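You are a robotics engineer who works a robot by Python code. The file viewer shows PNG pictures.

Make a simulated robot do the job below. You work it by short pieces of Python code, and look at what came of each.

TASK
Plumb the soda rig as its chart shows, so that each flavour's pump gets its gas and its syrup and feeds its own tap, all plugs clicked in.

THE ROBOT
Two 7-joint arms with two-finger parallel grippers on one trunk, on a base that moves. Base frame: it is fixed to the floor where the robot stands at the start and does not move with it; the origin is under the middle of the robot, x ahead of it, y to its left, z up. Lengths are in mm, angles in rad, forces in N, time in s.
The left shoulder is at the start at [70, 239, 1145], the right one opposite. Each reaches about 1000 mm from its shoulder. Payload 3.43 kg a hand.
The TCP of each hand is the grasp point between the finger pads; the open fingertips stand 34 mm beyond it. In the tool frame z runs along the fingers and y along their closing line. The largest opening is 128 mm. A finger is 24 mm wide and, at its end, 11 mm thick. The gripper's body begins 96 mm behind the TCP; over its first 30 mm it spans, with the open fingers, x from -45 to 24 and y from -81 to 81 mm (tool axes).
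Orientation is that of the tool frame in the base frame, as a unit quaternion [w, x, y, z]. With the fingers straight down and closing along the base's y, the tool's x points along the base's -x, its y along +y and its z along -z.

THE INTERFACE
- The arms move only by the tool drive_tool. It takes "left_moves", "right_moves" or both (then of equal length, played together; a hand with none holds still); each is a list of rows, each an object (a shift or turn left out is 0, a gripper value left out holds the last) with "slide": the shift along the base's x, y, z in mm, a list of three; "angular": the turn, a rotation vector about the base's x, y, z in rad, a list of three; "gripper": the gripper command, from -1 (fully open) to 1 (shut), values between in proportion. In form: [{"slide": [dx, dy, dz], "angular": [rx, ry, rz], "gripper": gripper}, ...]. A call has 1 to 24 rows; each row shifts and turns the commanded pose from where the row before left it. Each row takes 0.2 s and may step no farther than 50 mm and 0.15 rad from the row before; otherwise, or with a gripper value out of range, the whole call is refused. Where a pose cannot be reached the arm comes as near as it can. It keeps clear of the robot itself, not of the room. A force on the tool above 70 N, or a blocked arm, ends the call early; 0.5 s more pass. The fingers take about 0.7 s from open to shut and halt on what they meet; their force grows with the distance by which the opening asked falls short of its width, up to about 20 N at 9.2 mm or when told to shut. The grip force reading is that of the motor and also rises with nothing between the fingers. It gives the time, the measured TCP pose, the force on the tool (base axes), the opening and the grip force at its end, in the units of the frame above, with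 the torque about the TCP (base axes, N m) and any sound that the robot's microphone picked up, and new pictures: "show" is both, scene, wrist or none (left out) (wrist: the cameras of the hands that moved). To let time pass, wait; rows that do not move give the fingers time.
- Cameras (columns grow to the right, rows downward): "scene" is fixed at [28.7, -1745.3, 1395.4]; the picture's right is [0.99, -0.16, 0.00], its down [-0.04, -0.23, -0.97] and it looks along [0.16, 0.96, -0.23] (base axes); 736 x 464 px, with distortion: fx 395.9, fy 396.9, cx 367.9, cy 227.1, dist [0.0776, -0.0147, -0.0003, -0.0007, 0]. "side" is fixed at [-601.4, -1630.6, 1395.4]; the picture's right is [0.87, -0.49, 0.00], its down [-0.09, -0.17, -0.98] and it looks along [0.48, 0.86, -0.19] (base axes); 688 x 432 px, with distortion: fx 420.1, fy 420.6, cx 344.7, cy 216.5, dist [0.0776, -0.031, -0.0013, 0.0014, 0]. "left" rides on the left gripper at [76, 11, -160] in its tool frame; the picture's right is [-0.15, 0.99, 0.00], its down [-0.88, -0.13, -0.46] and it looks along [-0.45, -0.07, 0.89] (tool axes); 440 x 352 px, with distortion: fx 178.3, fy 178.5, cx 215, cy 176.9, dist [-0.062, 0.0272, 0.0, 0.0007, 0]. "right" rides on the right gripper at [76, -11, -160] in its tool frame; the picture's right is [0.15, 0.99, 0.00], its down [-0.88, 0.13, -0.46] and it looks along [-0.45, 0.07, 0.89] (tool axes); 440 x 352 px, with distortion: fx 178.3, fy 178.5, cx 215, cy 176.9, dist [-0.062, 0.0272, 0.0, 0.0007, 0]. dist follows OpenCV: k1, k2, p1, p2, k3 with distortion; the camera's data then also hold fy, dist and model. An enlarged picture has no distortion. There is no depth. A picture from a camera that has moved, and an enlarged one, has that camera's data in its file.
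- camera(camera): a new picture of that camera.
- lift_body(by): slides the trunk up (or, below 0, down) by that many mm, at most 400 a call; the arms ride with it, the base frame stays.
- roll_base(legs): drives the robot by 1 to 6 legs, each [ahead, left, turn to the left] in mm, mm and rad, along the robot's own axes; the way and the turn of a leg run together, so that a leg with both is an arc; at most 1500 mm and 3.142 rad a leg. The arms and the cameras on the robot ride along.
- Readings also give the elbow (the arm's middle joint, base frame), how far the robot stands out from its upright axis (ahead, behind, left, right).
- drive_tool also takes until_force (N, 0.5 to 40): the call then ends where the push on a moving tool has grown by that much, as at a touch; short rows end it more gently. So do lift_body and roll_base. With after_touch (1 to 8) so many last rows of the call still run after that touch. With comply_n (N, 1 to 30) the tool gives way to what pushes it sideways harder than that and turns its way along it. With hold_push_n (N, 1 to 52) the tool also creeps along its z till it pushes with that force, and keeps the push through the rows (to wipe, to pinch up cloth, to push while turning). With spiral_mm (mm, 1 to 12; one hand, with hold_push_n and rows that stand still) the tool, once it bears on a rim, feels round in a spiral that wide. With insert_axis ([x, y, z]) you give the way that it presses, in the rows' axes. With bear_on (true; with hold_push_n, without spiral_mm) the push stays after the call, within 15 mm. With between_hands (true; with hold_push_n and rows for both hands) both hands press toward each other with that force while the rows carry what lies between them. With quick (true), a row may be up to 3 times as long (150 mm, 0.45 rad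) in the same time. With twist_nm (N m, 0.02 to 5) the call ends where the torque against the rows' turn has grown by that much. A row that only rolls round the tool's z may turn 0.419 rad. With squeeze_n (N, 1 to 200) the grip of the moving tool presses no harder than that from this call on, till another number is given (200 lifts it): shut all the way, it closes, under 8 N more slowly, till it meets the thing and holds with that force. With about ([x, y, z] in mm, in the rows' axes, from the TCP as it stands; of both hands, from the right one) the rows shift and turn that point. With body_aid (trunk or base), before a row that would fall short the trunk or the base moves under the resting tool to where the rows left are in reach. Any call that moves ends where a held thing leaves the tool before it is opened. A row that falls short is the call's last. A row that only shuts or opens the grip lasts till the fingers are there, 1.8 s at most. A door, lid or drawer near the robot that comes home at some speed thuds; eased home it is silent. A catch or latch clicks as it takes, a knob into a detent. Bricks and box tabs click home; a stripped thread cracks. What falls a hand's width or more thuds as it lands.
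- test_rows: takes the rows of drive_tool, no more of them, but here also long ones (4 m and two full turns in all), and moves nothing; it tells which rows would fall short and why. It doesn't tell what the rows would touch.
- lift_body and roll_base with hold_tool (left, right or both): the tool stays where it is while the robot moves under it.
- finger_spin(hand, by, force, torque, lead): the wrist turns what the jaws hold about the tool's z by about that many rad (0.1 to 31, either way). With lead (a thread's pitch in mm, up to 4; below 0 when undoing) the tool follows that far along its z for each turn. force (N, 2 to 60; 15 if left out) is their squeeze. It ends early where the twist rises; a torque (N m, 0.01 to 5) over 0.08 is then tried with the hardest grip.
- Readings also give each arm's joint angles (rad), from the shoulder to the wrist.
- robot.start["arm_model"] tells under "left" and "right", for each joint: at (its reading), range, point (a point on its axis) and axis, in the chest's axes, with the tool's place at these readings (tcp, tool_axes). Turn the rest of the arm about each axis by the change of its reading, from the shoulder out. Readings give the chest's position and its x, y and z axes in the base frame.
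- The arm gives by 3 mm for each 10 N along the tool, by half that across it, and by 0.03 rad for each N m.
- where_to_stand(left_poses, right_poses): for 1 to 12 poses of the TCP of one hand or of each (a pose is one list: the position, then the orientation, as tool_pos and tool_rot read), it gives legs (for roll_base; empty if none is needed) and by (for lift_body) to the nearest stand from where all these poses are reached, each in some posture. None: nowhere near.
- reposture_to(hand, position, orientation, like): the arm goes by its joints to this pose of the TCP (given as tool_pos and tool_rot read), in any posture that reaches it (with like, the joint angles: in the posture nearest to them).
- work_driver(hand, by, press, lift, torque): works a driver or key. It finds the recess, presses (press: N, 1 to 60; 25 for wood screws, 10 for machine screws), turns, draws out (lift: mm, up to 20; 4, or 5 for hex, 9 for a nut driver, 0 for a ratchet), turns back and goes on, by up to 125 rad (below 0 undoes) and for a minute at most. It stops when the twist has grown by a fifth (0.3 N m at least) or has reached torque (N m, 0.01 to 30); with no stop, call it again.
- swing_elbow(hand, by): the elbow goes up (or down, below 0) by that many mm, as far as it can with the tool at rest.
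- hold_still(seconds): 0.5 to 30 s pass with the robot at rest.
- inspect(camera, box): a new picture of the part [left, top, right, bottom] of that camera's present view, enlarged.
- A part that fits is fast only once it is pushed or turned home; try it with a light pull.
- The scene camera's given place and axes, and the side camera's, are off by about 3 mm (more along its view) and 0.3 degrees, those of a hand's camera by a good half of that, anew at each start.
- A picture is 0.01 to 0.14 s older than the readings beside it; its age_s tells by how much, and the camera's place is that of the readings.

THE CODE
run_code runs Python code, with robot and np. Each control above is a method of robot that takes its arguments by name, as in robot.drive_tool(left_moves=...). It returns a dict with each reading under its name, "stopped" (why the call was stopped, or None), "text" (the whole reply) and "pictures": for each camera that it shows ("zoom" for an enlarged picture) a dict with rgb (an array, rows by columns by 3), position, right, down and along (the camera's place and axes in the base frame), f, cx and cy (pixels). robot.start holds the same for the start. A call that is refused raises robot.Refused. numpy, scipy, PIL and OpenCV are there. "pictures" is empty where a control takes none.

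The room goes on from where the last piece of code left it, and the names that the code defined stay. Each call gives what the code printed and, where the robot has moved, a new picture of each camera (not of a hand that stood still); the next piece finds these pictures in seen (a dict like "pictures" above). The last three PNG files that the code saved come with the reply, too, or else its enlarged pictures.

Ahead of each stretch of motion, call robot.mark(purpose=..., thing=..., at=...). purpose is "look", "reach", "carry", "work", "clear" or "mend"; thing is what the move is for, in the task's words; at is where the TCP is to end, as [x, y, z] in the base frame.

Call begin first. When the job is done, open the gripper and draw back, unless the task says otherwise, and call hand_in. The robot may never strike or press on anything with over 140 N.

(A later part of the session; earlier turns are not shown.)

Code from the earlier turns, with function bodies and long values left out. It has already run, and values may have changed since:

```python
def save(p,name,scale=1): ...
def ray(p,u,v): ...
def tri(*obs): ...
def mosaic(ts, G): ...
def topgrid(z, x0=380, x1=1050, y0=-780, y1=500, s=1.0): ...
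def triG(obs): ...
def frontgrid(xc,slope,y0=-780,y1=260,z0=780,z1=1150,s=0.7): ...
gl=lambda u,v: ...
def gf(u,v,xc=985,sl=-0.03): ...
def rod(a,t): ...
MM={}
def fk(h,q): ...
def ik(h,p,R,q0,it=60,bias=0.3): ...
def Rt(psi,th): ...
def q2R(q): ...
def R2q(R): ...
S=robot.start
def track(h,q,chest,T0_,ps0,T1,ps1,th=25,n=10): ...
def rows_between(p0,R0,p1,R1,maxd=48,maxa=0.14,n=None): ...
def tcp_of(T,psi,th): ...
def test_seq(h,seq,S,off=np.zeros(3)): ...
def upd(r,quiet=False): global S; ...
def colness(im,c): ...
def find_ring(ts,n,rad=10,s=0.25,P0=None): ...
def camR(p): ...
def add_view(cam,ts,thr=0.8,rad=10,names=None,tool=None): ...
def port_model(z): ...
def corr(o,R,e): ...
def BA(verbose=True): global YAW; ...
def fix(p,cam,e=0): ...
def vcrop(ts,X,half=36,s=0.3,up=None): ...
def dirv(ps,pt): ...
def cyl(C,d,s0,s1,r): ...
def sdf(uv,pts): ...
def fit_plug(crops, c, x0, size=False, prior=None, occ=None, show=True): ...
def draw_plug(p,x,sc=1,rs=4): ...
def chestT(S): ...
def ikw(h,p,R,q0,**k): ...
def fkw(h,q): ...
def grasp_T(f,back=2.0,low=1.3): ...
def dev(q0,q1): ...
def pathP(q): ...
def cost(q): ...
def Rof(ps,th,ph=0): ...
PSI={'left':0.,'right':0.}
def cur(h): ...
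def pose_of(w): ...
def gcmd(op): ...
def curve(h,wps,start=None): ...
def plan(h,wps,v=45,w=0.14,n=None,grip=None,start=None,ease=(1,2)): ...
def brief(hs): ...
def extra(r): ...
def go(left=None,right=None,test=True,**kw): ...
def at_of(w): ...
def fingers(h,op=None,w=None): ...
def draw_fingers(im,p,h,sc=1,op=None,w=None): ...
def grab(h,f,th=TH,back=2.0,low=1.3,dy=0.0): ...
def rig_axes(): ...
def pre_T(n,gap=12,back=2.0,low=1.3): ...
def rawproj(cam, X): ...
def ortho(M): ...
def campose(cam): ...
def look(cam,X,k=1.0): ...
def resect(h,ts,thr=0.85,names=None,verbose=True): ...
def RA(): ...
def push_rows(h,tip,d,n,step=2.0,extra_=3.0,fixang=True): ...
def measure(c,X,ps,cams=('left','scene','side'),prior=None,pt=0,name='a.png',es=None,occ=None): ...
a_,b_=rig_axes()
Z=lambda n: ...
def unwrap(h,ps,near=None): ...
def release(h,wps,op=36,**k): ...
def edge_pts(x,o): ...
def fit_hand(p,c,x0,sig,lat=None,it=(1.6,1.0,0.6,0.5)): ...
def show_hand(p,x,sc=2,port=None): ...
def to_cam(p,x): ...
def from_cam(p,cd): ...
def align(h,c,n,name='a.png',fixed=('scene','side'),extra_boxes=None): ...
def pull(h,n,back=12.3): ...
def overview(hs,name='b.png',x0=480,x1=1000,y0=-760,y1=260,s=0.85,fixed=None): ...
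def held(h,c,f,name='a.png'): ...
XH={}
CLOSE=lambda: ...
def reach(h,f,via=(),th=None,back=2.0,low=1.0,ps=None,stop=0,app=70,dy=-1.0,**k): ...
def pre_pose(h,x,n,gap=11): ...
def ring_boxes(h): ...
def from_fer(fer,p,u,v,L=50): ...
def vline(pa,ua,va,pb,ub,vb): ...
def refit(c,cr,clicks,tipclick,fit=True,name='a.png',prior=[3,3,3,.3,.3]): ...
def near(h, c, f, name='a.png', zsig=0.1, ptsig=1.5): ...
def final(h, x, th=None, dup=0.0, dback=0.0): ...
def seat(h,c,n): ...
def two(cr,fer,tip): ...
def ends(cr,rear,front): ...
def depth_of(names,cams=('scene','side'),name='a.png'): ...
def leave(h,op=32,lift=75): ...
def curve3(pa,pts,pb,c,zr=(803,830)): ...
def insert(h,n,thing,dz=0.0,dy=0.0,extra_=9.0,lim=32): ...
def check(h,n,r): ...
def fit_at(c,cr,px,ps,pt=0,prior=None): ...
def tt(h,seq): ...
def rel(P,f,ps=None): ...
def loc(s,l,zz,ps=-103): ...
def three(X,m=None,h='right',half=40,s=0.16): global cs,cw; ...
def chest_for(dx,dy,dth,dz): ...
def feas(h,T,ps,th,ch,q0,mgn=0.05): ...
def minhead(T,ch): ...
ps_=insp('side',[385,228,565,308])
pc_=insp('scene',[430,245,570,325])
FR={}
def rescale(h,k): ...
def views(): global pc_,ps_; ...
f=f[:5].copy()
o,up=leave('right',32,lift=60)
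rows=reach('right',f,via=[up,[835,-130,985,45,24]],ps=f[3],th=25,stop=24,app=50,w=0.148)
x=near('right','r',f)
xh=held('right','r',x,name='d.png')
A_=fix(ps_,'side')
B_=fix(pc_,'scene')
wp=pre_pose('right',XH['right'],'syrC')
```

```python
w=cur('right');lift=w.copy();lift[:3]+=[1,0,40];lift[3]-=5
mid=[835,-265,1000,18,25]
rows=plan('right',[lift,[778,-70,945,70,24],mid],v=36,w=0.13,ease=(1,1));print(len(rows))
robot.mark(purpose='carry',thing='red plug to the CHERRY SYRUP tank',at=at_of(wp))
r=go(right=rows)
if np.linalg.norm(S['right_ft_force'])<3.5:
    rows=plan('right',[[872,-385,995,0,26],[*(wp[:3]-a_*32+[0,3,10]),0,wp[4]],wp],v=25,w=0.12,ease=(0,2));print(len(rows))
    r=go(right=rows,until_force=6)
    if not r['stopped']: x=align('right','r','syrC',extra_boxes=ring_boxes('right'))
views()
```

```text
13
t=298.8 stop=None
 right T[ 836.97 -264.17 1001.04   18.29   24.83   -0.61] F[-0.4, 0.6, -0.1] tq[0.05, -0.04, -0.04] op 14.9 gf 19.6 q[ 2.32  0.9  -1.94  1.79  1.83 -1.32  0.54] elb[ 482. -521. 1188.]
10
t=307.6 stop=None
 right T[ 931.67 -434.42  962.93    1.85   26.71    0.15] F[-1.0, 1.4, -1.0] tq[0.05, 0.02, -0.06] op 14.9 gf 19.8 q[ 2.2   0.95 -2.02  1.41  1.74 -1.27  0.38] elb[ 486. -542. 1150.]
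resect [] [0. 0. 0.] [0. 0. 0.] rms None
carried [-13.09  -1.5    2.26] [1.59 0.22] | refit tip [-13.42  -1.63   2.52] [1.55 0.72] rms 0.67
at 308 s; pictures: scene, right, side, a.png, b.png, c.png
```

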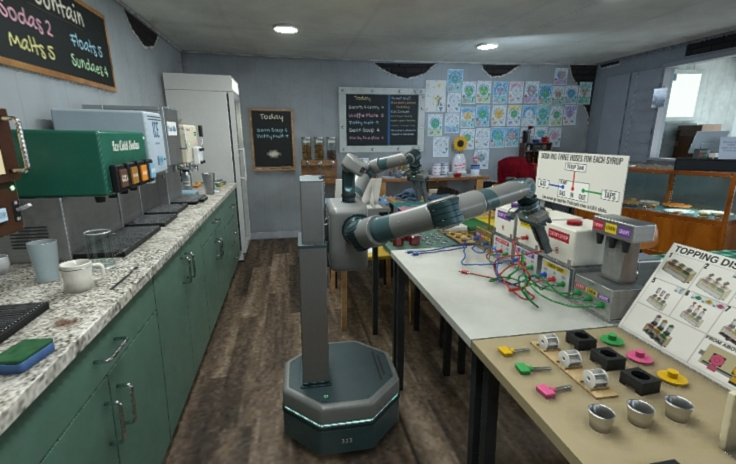

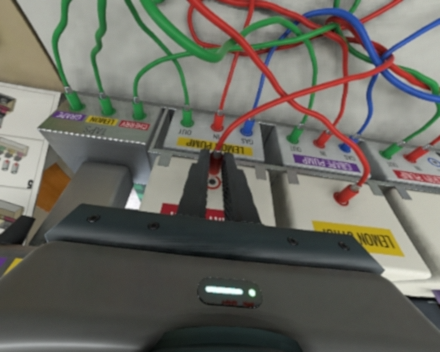

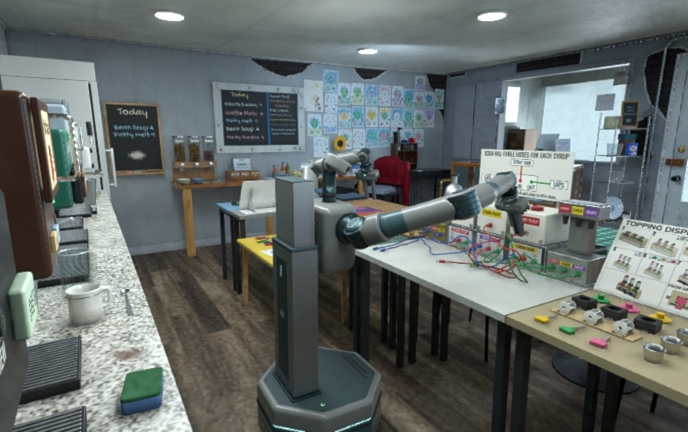

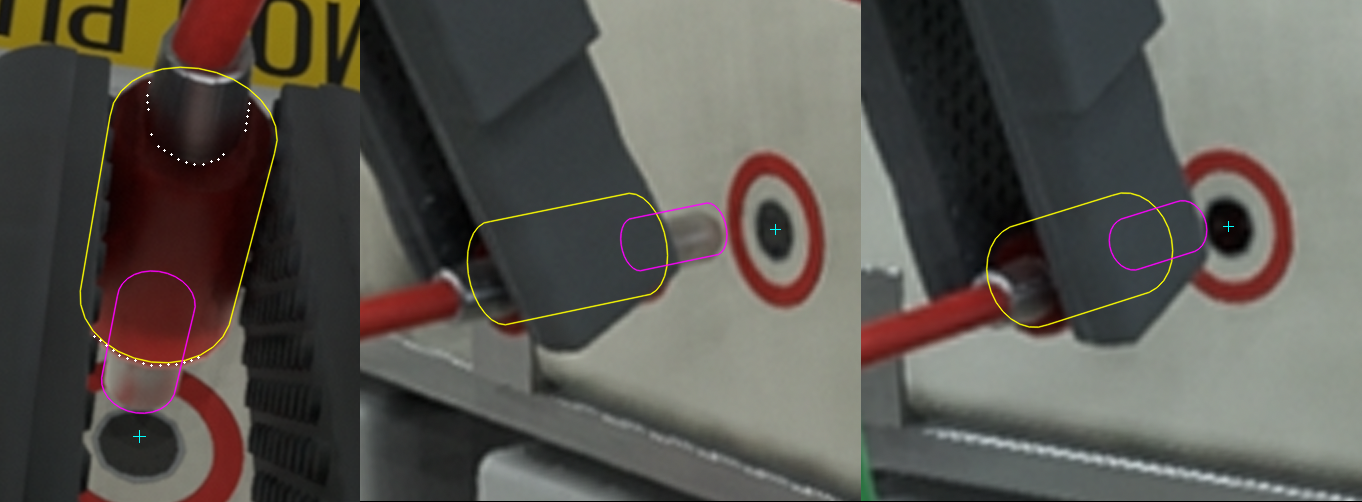

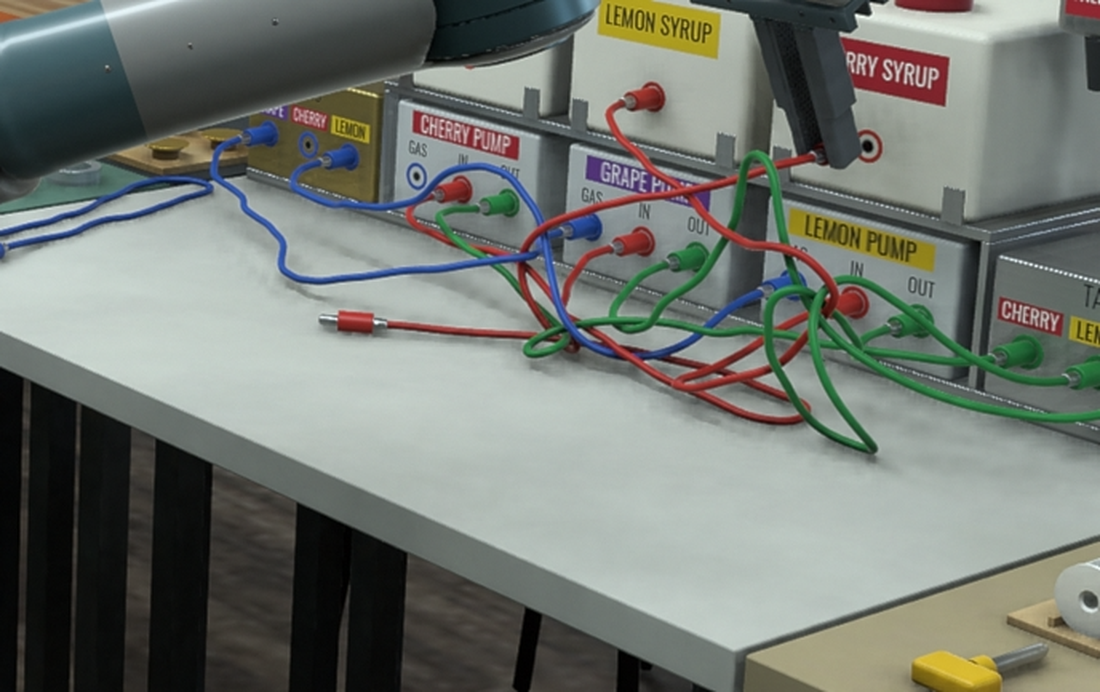

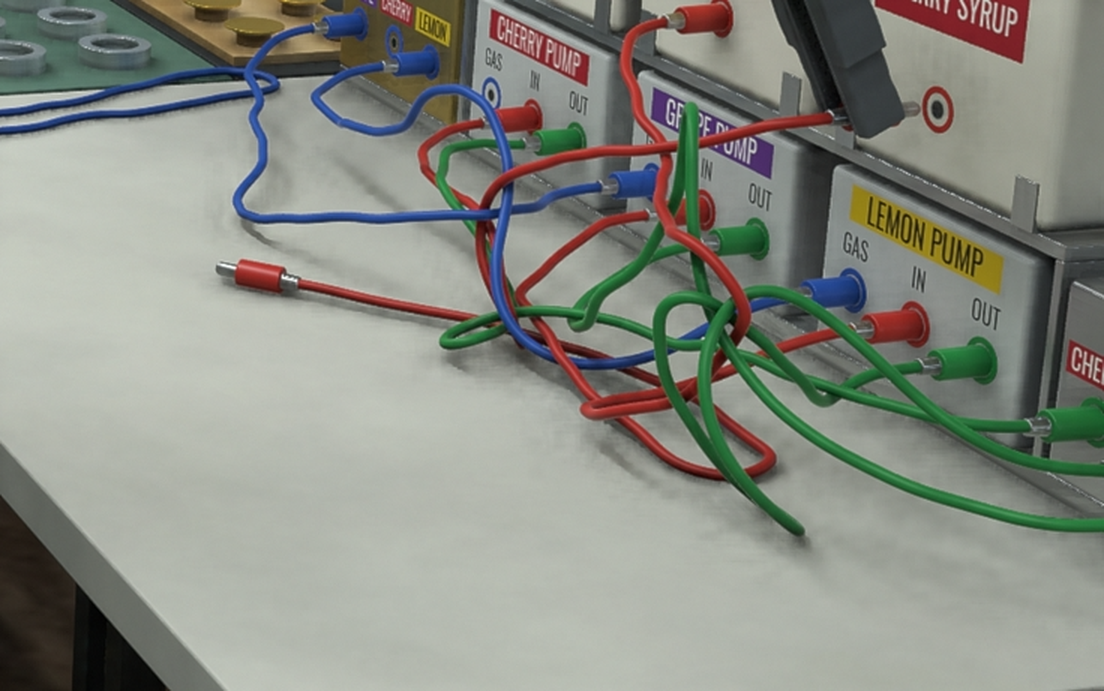

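```python
align.d=dirv(1.55,1.8)
r=insert('right','syrC','red plug into the CHERRY SYRUP tank port',dz=-1.0,dy=0.0,extra_=8.5)
save(seat('right','r','syrC'),'a.png');views()
```

```text
['heard: snap']
t=310.7 stop=None
 right T[ 957.73 -433.39  961.16    1.68   23.66    0.35] F[-23.6, 2.6, -1.8] tq[0.09, 0.66, 0.05] op 14.9 gf 20.4 q[ 2.13  0.85 -1.99  1.22  1.79 -1.31  0.29] elb[ 523. -513. 1151.]
moved [26.08  0.25 -1.77] need 27.4
t=311.6 stop=None
 right T[ 958.9  -434.15  962.4     1.72   25.07    0.21] F[2.8, 0.8, 0.0] tq[0.02, -0.07, -0.1] op 14.9 gf 20.2 q[ 2.16  0.87 -2.01  1.27  1.78 -1.28  0.32] elb[ 516. -518. 1155.]
pull 2.8 N, moved [ 1.14 -0.79  1.25]
syrC front face rel [-2.67 -1.29 -0.25] [ 1.76 -1.11]
at 312 s; pictures: scene, right, side, a.png, b.png, c.png
```

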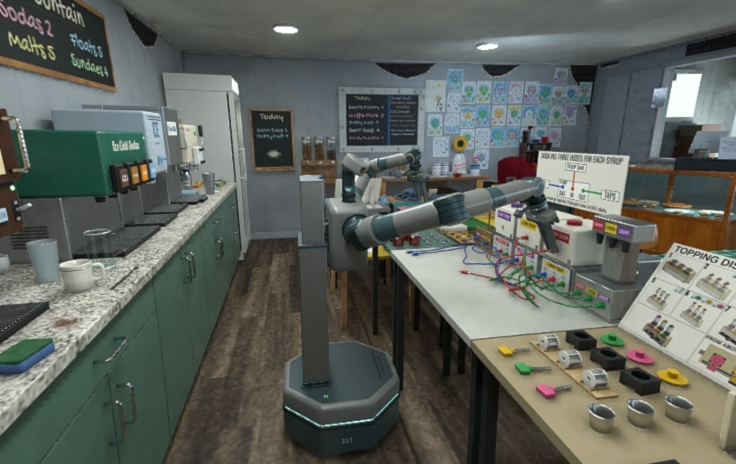

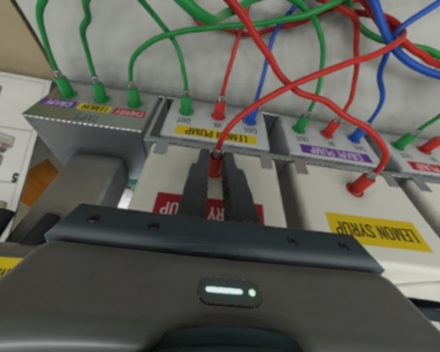

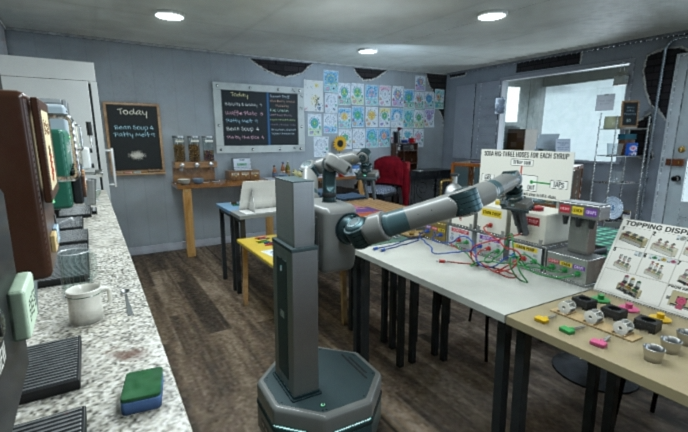

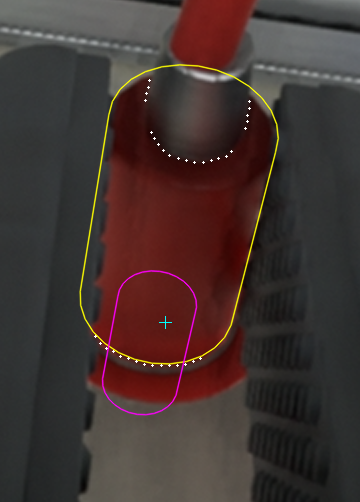

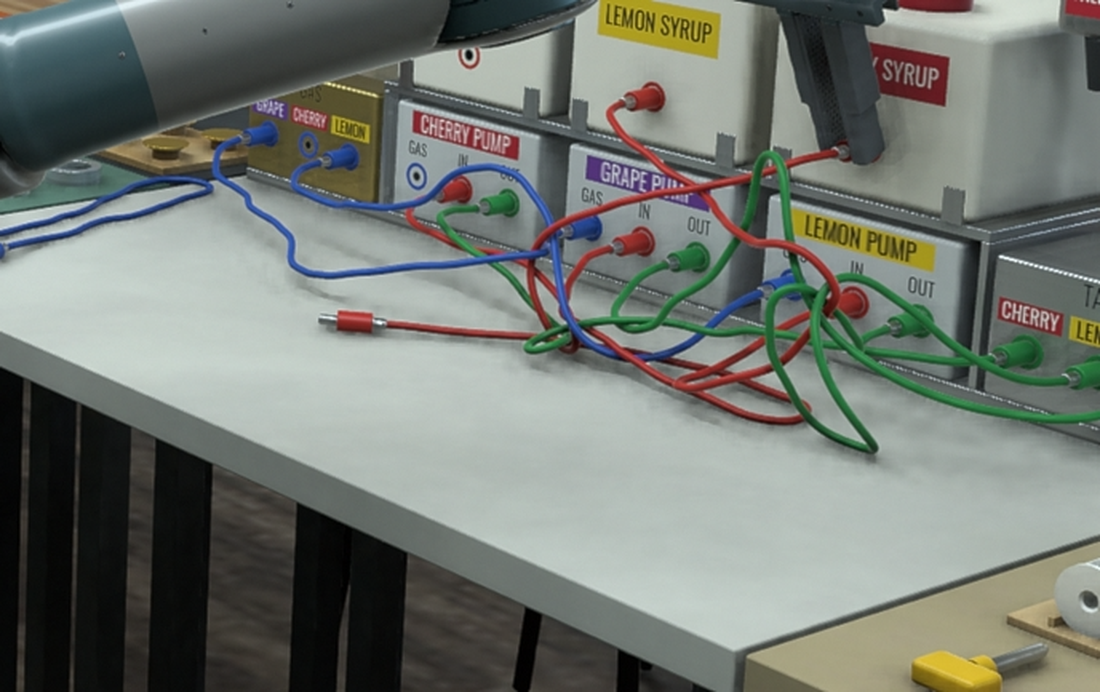

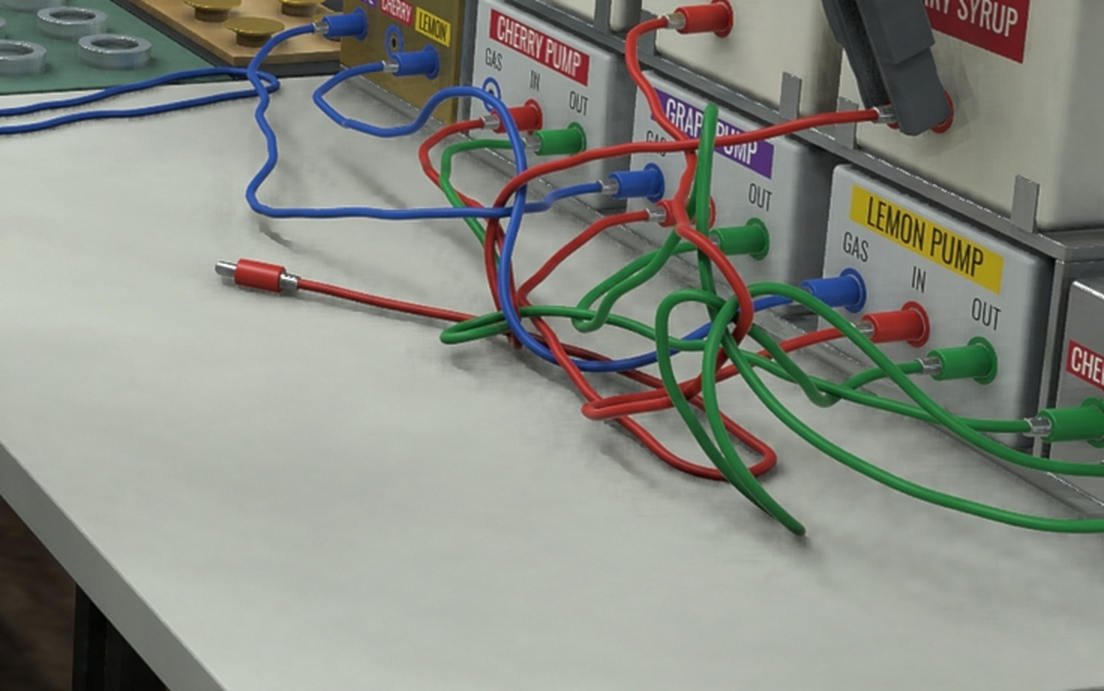

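```python
robot.mark(purpose='work',thing='red plug in the CHERRY SYRUP tank port (light check pull)',at=(np.array(S['right_tool_pos'])-a_*1.3).round(1).tolist())
pull('right','syrC',1.3)
X=np.array([580,120,808.])
cr=[vcrop([fix(look(cam,X,k),cam)],X,half=70,s=0.28,up=[0,0,1]) for cam,k in (('scene',1),('side',1))]
print(rawproj('left',X))
if 0<rawproj('left',X)[0][0]<440 and 0<rawproj('left',X)[0][1]<352: cr.append(vcrop([fix(look('left',X,1.2),'left')],X,half=70,s=0.28,up=[0,0,1]))
save(np.hstack([p['rgb'] for p in cr]),'a.png')
save(robot.camera(camera='left')['pictures']['left'],'b.png',2)
```

```text
t=312.0 stop=None
 right T[ 958.89 -434.16  962.3     1.81   25.43    0.3 ] F[8.0, 1.3, -1.9] tq[0.0, -0.15, -0.02] op 14.9 gf 19.7 q[ 2.16  0.88 -2.01  1.28  1.78 -1.27  0.32] elb[ 515. -521. 1154.]
pull 8.0 N, moved [-0.01 -0.02 -0.11]
HOLDS ['tapG', 'Gout', 'Ggas', 'Cout', 'Cin', 'gasG', 'Lin', 'Lgas', 'tapL', 'Lout', 'gasL', 'Gin', 'tapC', 'syrL', 'syrC']
[[-245.83 -479.03]]
at 312 s; pictures: scene, side, a.png, b.png
```

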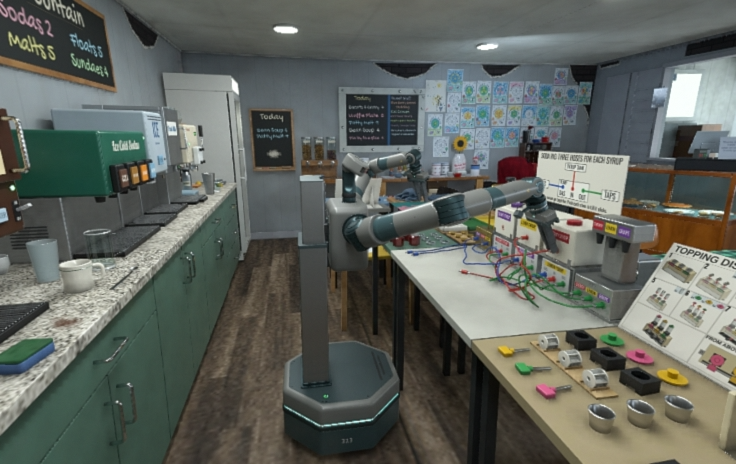

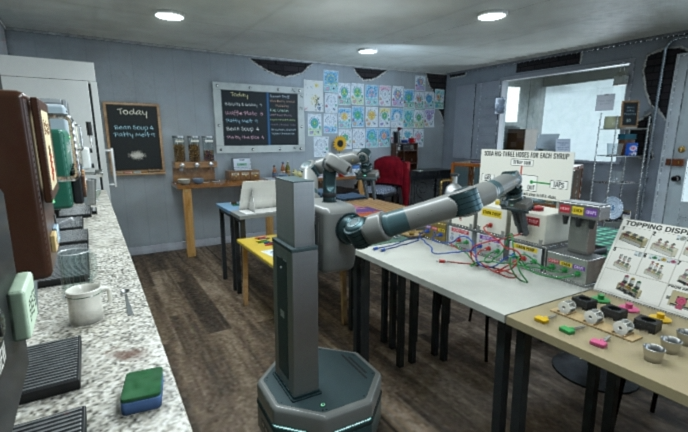

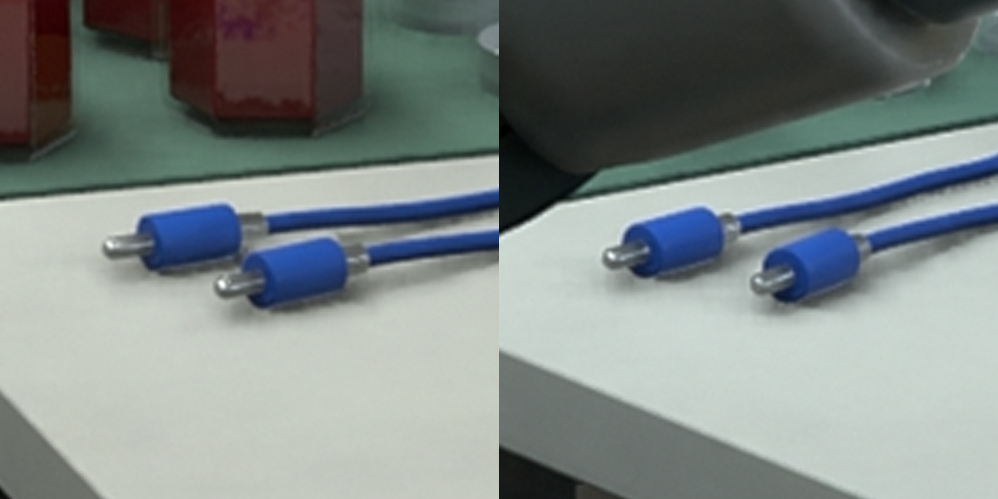

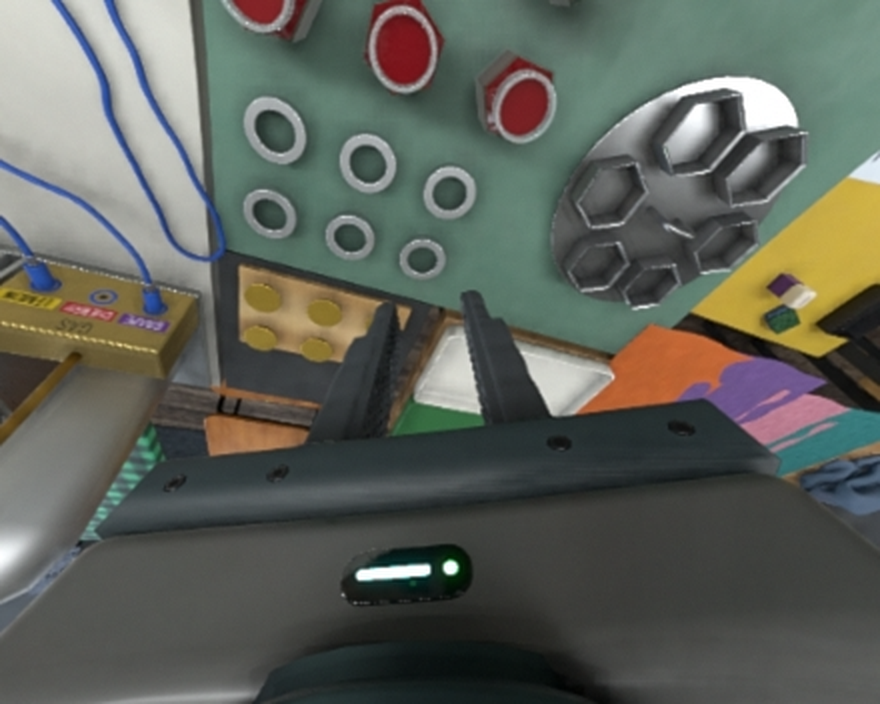

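```python
fb,im1=fit_at('b',cr[:2],[(298,272),(812-499,264)],202,prior=[0,0,0,0,0.5])
fa,im2=fit_at('b',cr[:2],[(190,237),(675-499,241)],194,prior=[0,0,0,0,0.5])
save(np.hstack([im1,im2]),'a.png',1.5)
print(PSI,cur('left'),S['left_joint angles'])
for dz in (0,70,140):
    ch=(chestT(S)[0]+[0,0,dz],chestT(S)[1])
    for nm,seq in (('b',[([700,300,1000],80,20),([650,200,940],150,20),([620,110,880],fb[3],24),([*fb[:2],807],fb[3],25),([600,95,860],190,23),([680,20,920],120,21),([800,-10,920],40,23),([945,-1,848],2,25)]),
                   ('a',[([900,0,930],2,24),([750,80,950],90,20),([600,150,880],fa[3],24),([*fa[:2],807],fa[3],25),([590,135,870],180,23),([690,90,960],110,21),([820,120,930],35,23),([940,133,848],2,25)])):
        q=np.array(S['left_joint angles']);out=[]
        for T,ps,th in seq:
            e,q=feas('left',T,ps,th,ch,q);lo,hi=MM['left']['rg'].T;mg=np.minimum(q-lo,hi-q);out.append((round(e,1),int(np.argmin(mg))+1,round(mg.min(),2)))
        print(dz,nm,[tuple(map(float,o)) for o in out])
```

```text
[588.44 100.56 806.54] -> [586.71  98.43 807.39 203.08   1.07] 0.18
[568.37 139.39 807.29] -> [568.1  139.79 807.31 198.21   2.24] 0.19
{'left': np.float64(30.189468928038046), 'right': np.float64(1.8135386769844488)} [ 725.31  429.96 1019.89   30.44   19.68   -0.47] [2.478, 1.045, -1.944, 1.974, -1.347, 1.728, -1.768]
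0 b [(0.0, 6.0, 0.3), (0.0, 3.0, 0.32), (0.0, 3.0, 0.2), (0.0, 3.0, 0.16), (0.0, 3.0, 0.27), (0.0, 6.0, 0.31), (0.0, 6.0, 0.28), (0.0, 2.0, 0.53)]
0 a [(0.0, 2.0, 0.55), (0.0, 6.0, 0.39), (0.0, 3.0, 0.21), (0.0, 3.0, 0.17), (0.0, 3.0, 0.31), (0.0, 6.0, 0.25), (0.0, 6.0, 0.32), (0.0, 6.0, 0.68)]
70 b [(0.0, 6.0, 0.37), (0.0, 3.0, 0.34), (0.0, 3.0, 0.22), (0.0, 3.0, 0.18), (0.0, 3.0, 0.29), (0.0, 6.0, 0.37), (0.0, 6.0, 0.39), (0.0, 2.0, 0.52)]
70 a [(0.0, 2.0, 0.56), (0.0, 3.0, 0.48), (0.0, 3.0, 0.24), (0.0, 3.0, 0.2), (0.0, 3.0, 0.34), (0.0, 6.0, 0.34), (0.0, 6.0, 0.44), (0.0, 3.0, 0.65)]
140 b [(0.0, 4.0, 0.4), (0.0, 3.0, 0.36), (0.0, 3.0, 0.23), (0.0, 3.0, 0.19), (0.0, 3.0, 0.29), (0.0, 6.0, 0.42), (0.0, 2.0, 0.4), (0.0, 2.0, 0.48)]
140 a [(0.0, 2.0, 0.55), (0.0, 3.0, 0.46), (0.0, 3.0, 0.26), (0.0, 3.0, 0.21), (0.0, 3.0, 0.34), (0.0, 6.0, 0.39), (0.0, 6.0, 0.57), (0.0, 3.0, 0.51)]
at 312 s; pictures: a.png
```

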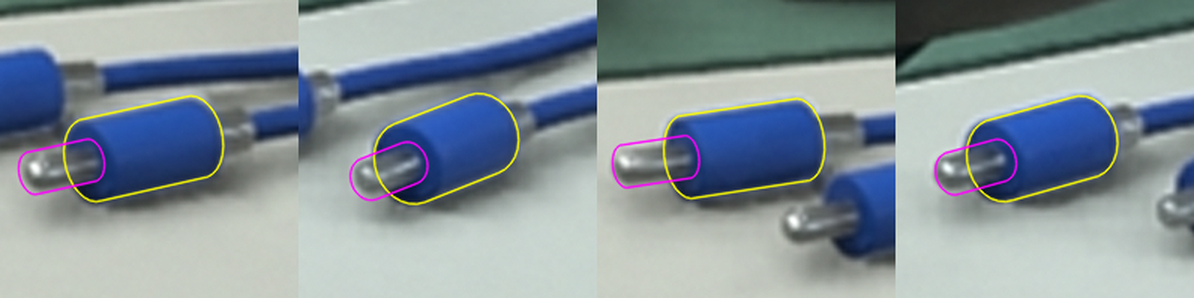

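```python
f=fb[:5].copy();f[4]=0;f[2]=807.6;f[3]=202
o,up=leave('right',32,lift=65)
rr=o+plan('right',[up,[790,-335,1030,40,24]],v=35,w=0.12)
rl=reach('left',f,via=[[700,300,985,90,20],[655,185,930,160,22]],ps=202,th=25,stop=24,app=45,w=0.148,dy=1.0)
rl[2]['gripper']=gcmd(32)
print(len(rr),len(rl),plan.end)
robot.mark(purpose='reach',thing='blue plug for the cherry pump GAS port (right hand lets go and draws back)',at=reach.at)
r=go(left=rl,right=rr)
x=near('left','b',f)
```

```text
11 23 [598.34 102.05 828.35 202.    25.     0.  ]
t=318.3 stop=None
 left T[596.73 101.81 829.12 201.54  25.13  -0.2 ] F[-0.2, -0.1, -0.5] tq[0.0, 0.02, 0.01] op 32.0 gf 0.0 q[ 2.25  0.42 -2.25  2.04 -0.6   1.05  1.39] elb[ 588.  421. 1237.]
 right T[ 786.21 -335.29 1031.19   40.3    23.8    -0.13] F[0.5, -0.7, 0.4] tq[0.0, 0.04, -0.01] op 32.0 gf 0.0 q[ 2.35  1.07 -1.87  1.71  2.   -1.49 -0.04] elb[ 430. -574. 1157.]
near [587.4   95.96 807.6  200.46  -0.67] 0.07 shift [ 0.7  -2.47 -0.   -1.54 -0.67]
at 318 s; pictures: scene, right, left, side, a.png
```

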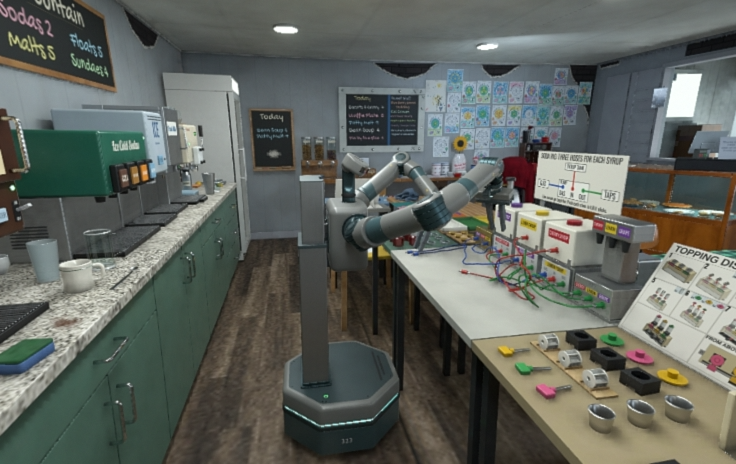

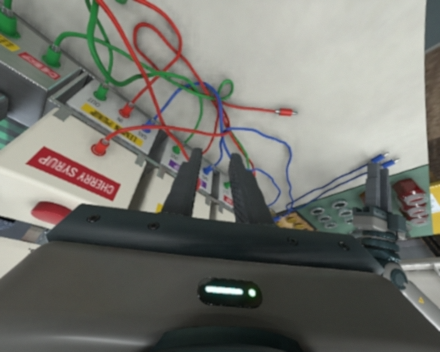

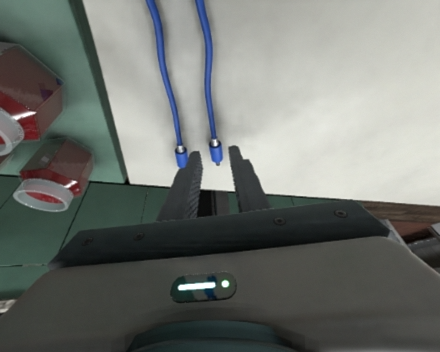

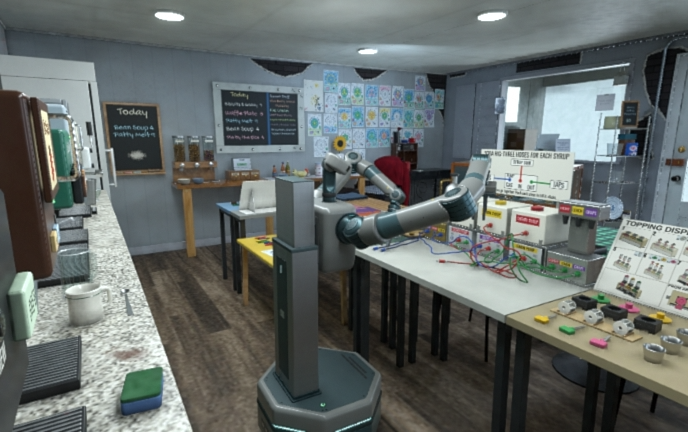

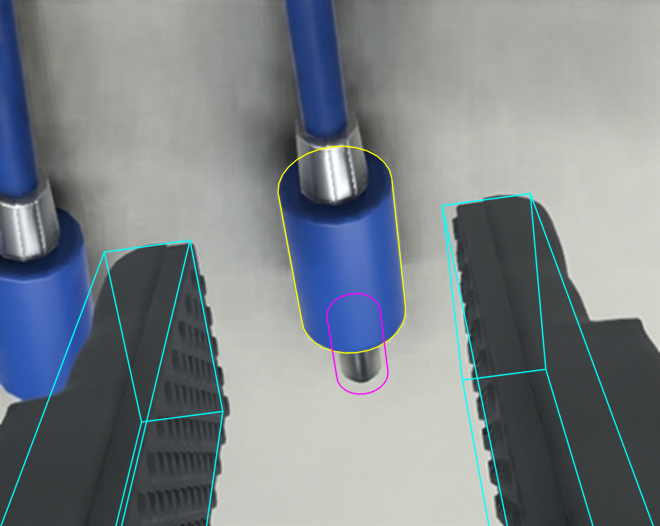

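```python
r=go(left=final('left',x,th=25,dup=-0.2,dback=0.5))
xh=held('left','b',x,name='b.png')
three(xh,h='left',half=30,s=0.12)
```

```text
T aim [591.33  98.45 804.86] corner z 799.8
['left_mean force: [0.55, 0.33, 4.19]', 'right_mean force: [-0.31, -0.14, -0.05]']
t=319.8 stop=None
 left T[592.23  97.81 804.57 201.1   24.54   0.01] F[1.0, -0.2, 6.1] tq[-0.02, -0.02, -0.03] op 14.5 gf 19.8 q[ 2.18  0.42 -2.22  2.07 -0.69  1.02  1.45] elb[ 603.  420. 1218.]
held [587.1   95.66 807.58 201.09  -1.14] [  1.08 -17.35 208.61] rms 1.11 vs T [5.55 0.16 3.01]
at 320 s; pictures: scene, left, side, b.png, a.png
```

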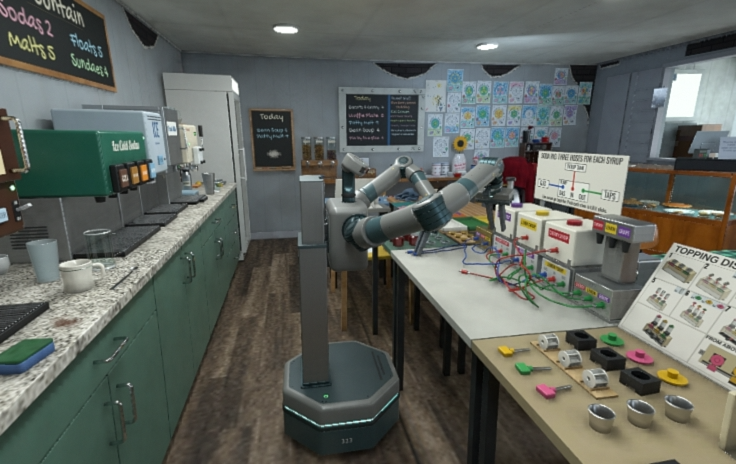

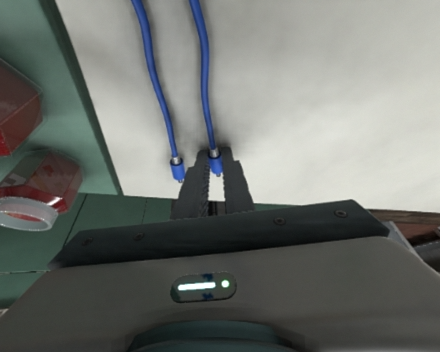

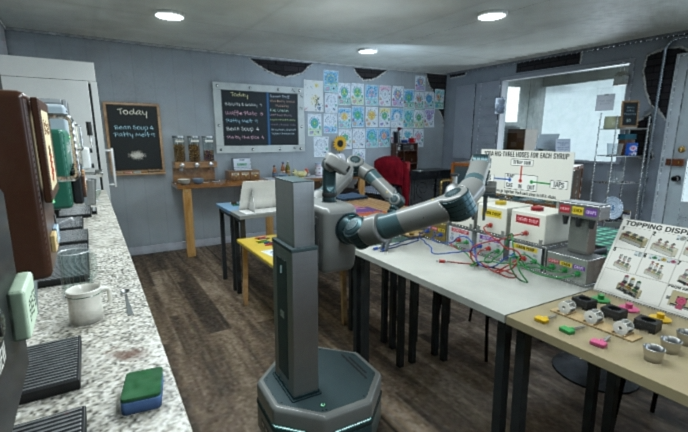

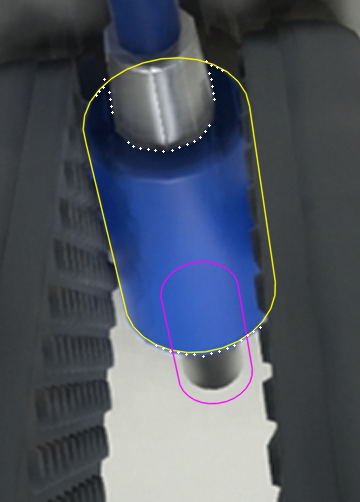

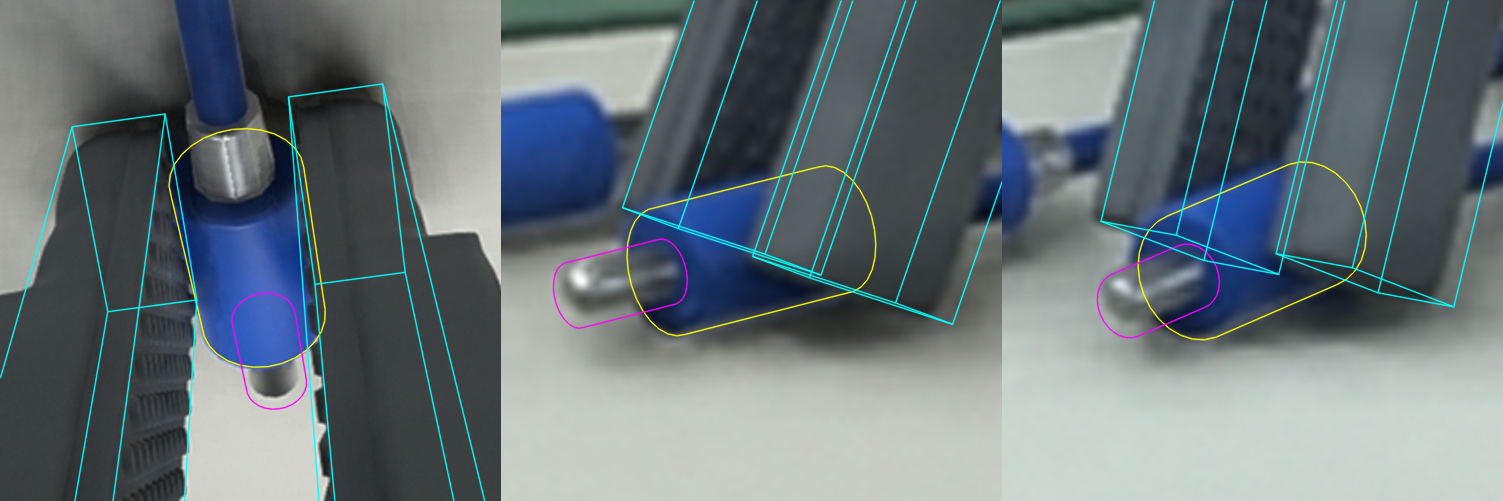

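```python
rescale('left',207.9/208.6)
views();A_=fix(ps_,'side');B_=fix(pc_,'scene')
zr=fix(look('right',[850,0,840],2.0),'right');save(zr,'a.png',1.5)
print('B2');curve3(B_,[(u/1.5,v/1.5) for u,v in [(350,73),(317,98),(350,124),(400,131),(440,97),(480,91),(515,130)]],[A_,zr],'b',zr=(802,960))
print('B3');curve3(B_,[(u/1.5,v/1.5) for u,v in [(275,40),(253,72),(262,120),(272,160),(252,200),(330,213)]],[A_,zr],'b',zr=(802,900))
wp=pre_pose('left',XH['left'],'Cgas');print(wp)
```

```text
[ 587.6    95.81  808.06 -158.91   -1.14]
B2
[893.53  67.04 848.5 ] 0.13
[850.04  21.97 846.25] 0.15
[ 753.6  -229.85  908.25] 0.18
[ 837.24 -123.21  867.75] 0.15
[ 770.81 -300.    943.25] 0.12
[ 857.8  -179.16  907.75] 0.02
[ 844.11 -248.16  905.25] 0.12
B3
[876.67 151.65 849.75] 0.2
[891.89 220.38 806.75] 0.3
[821.78  42.42 826.75] 0.12
[802.99 -18.54 819.  ] 0.13
[761.24 -85.59 816.25] 0.15
[ 772.55 -171.24  835.25] 0.16
[917.47  -2.81 845.95   1.7   25.68]
at 320 s; pictures: b.png, c.png, a.png
```

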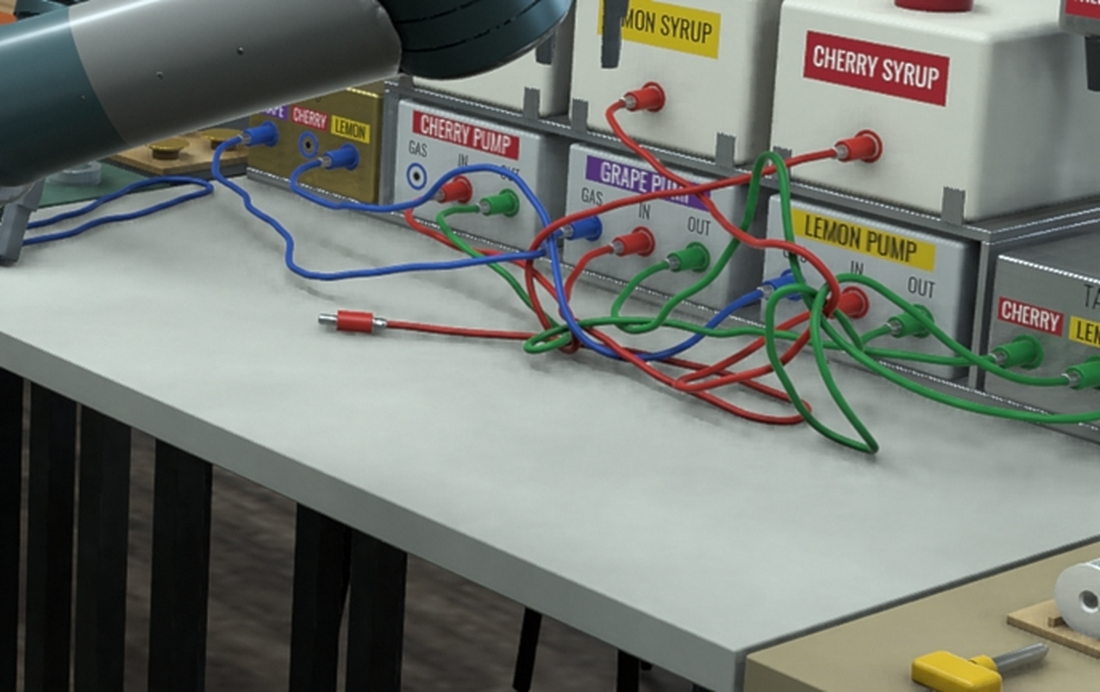

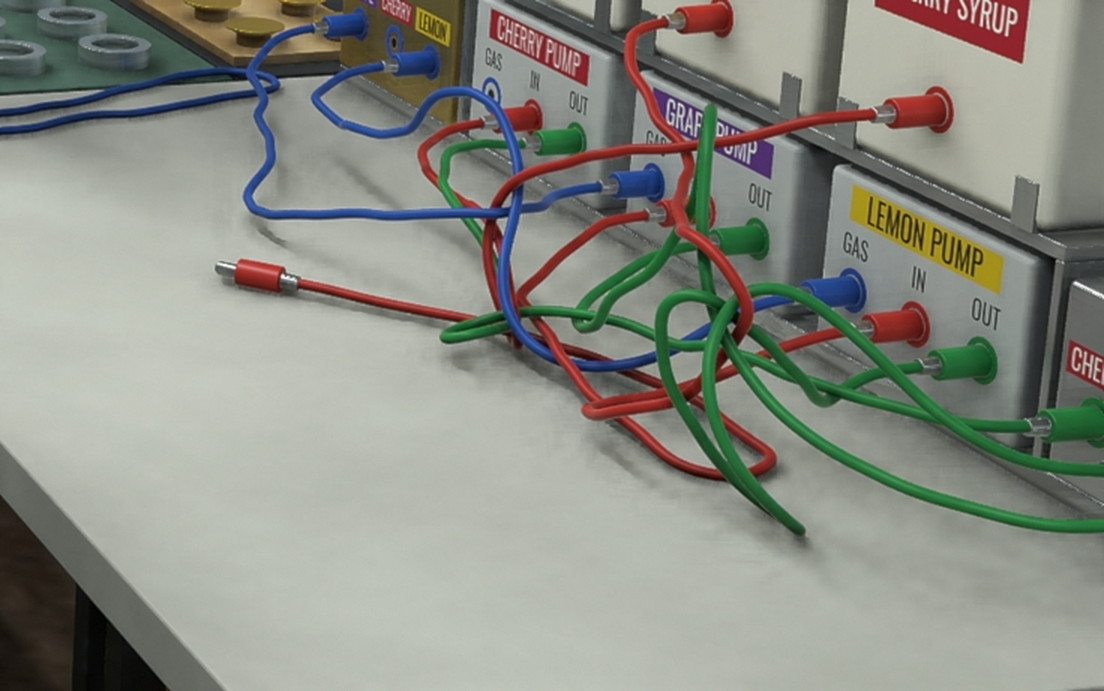

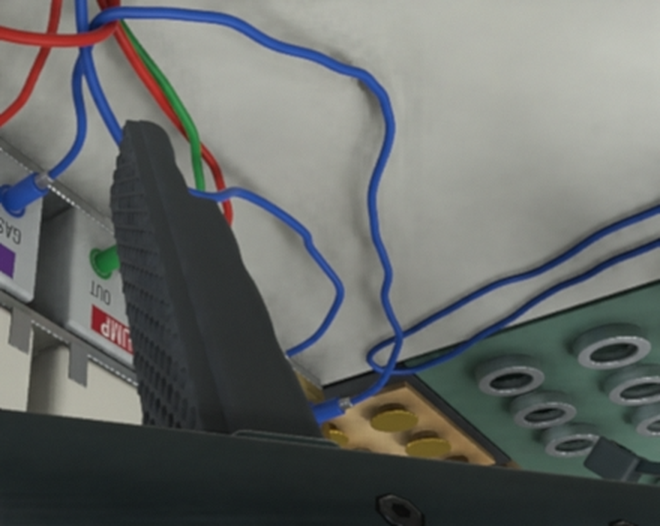

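```python
wp[2]+=1.0
w=cur('left');lift=w.copy();lift[:3]+=[2,-4,40];lift[3]-=4;lift[5]=0
rows=plan('left',[lift,[660,35,950,150,22],[760,-5,965,70,22],[843,-5,918,18,25],[895,-3,873,4,wp[4]],wp],v=36,w=0.148);print(len(rows))
robot.mark(purpose='carry',thing='blue plug to the cherry pump GAS port',at=at_of(wp))
r=go(left=rows)
print(ring_boxes('left'))
x=align('left','b','Cgas',extra_boxes=ring_boxes('left'));views()
```

```text
27
t=326.6 stop=None
 left T[917.81  -3.37 844.85   1.47  26.02   0.25] F[0.0, 0.0, 0.5] tq[0.03, 0.02, -0.03] op 14.5 gf 19.8 q[ 1.92  0.16 -1.84  1.5  -1.66  1.29 -1.74] elb[ 670.  299. 1140.]
[[308, 140, 381, 198]]
resect ['gasC'] [-0.22 -0.25  0.12] [ 0.25 -0.3  -0.16] rms 0.07
carried [-13.04  -1.56  -0.87] [ 1.59 -0.01] | refit tip [-13.76  -1.46  -1.28] [ 2.06 -0.85] rms 0.66
at 332 s; pictures: scene, left, side, a.png, b.png, c.png
```

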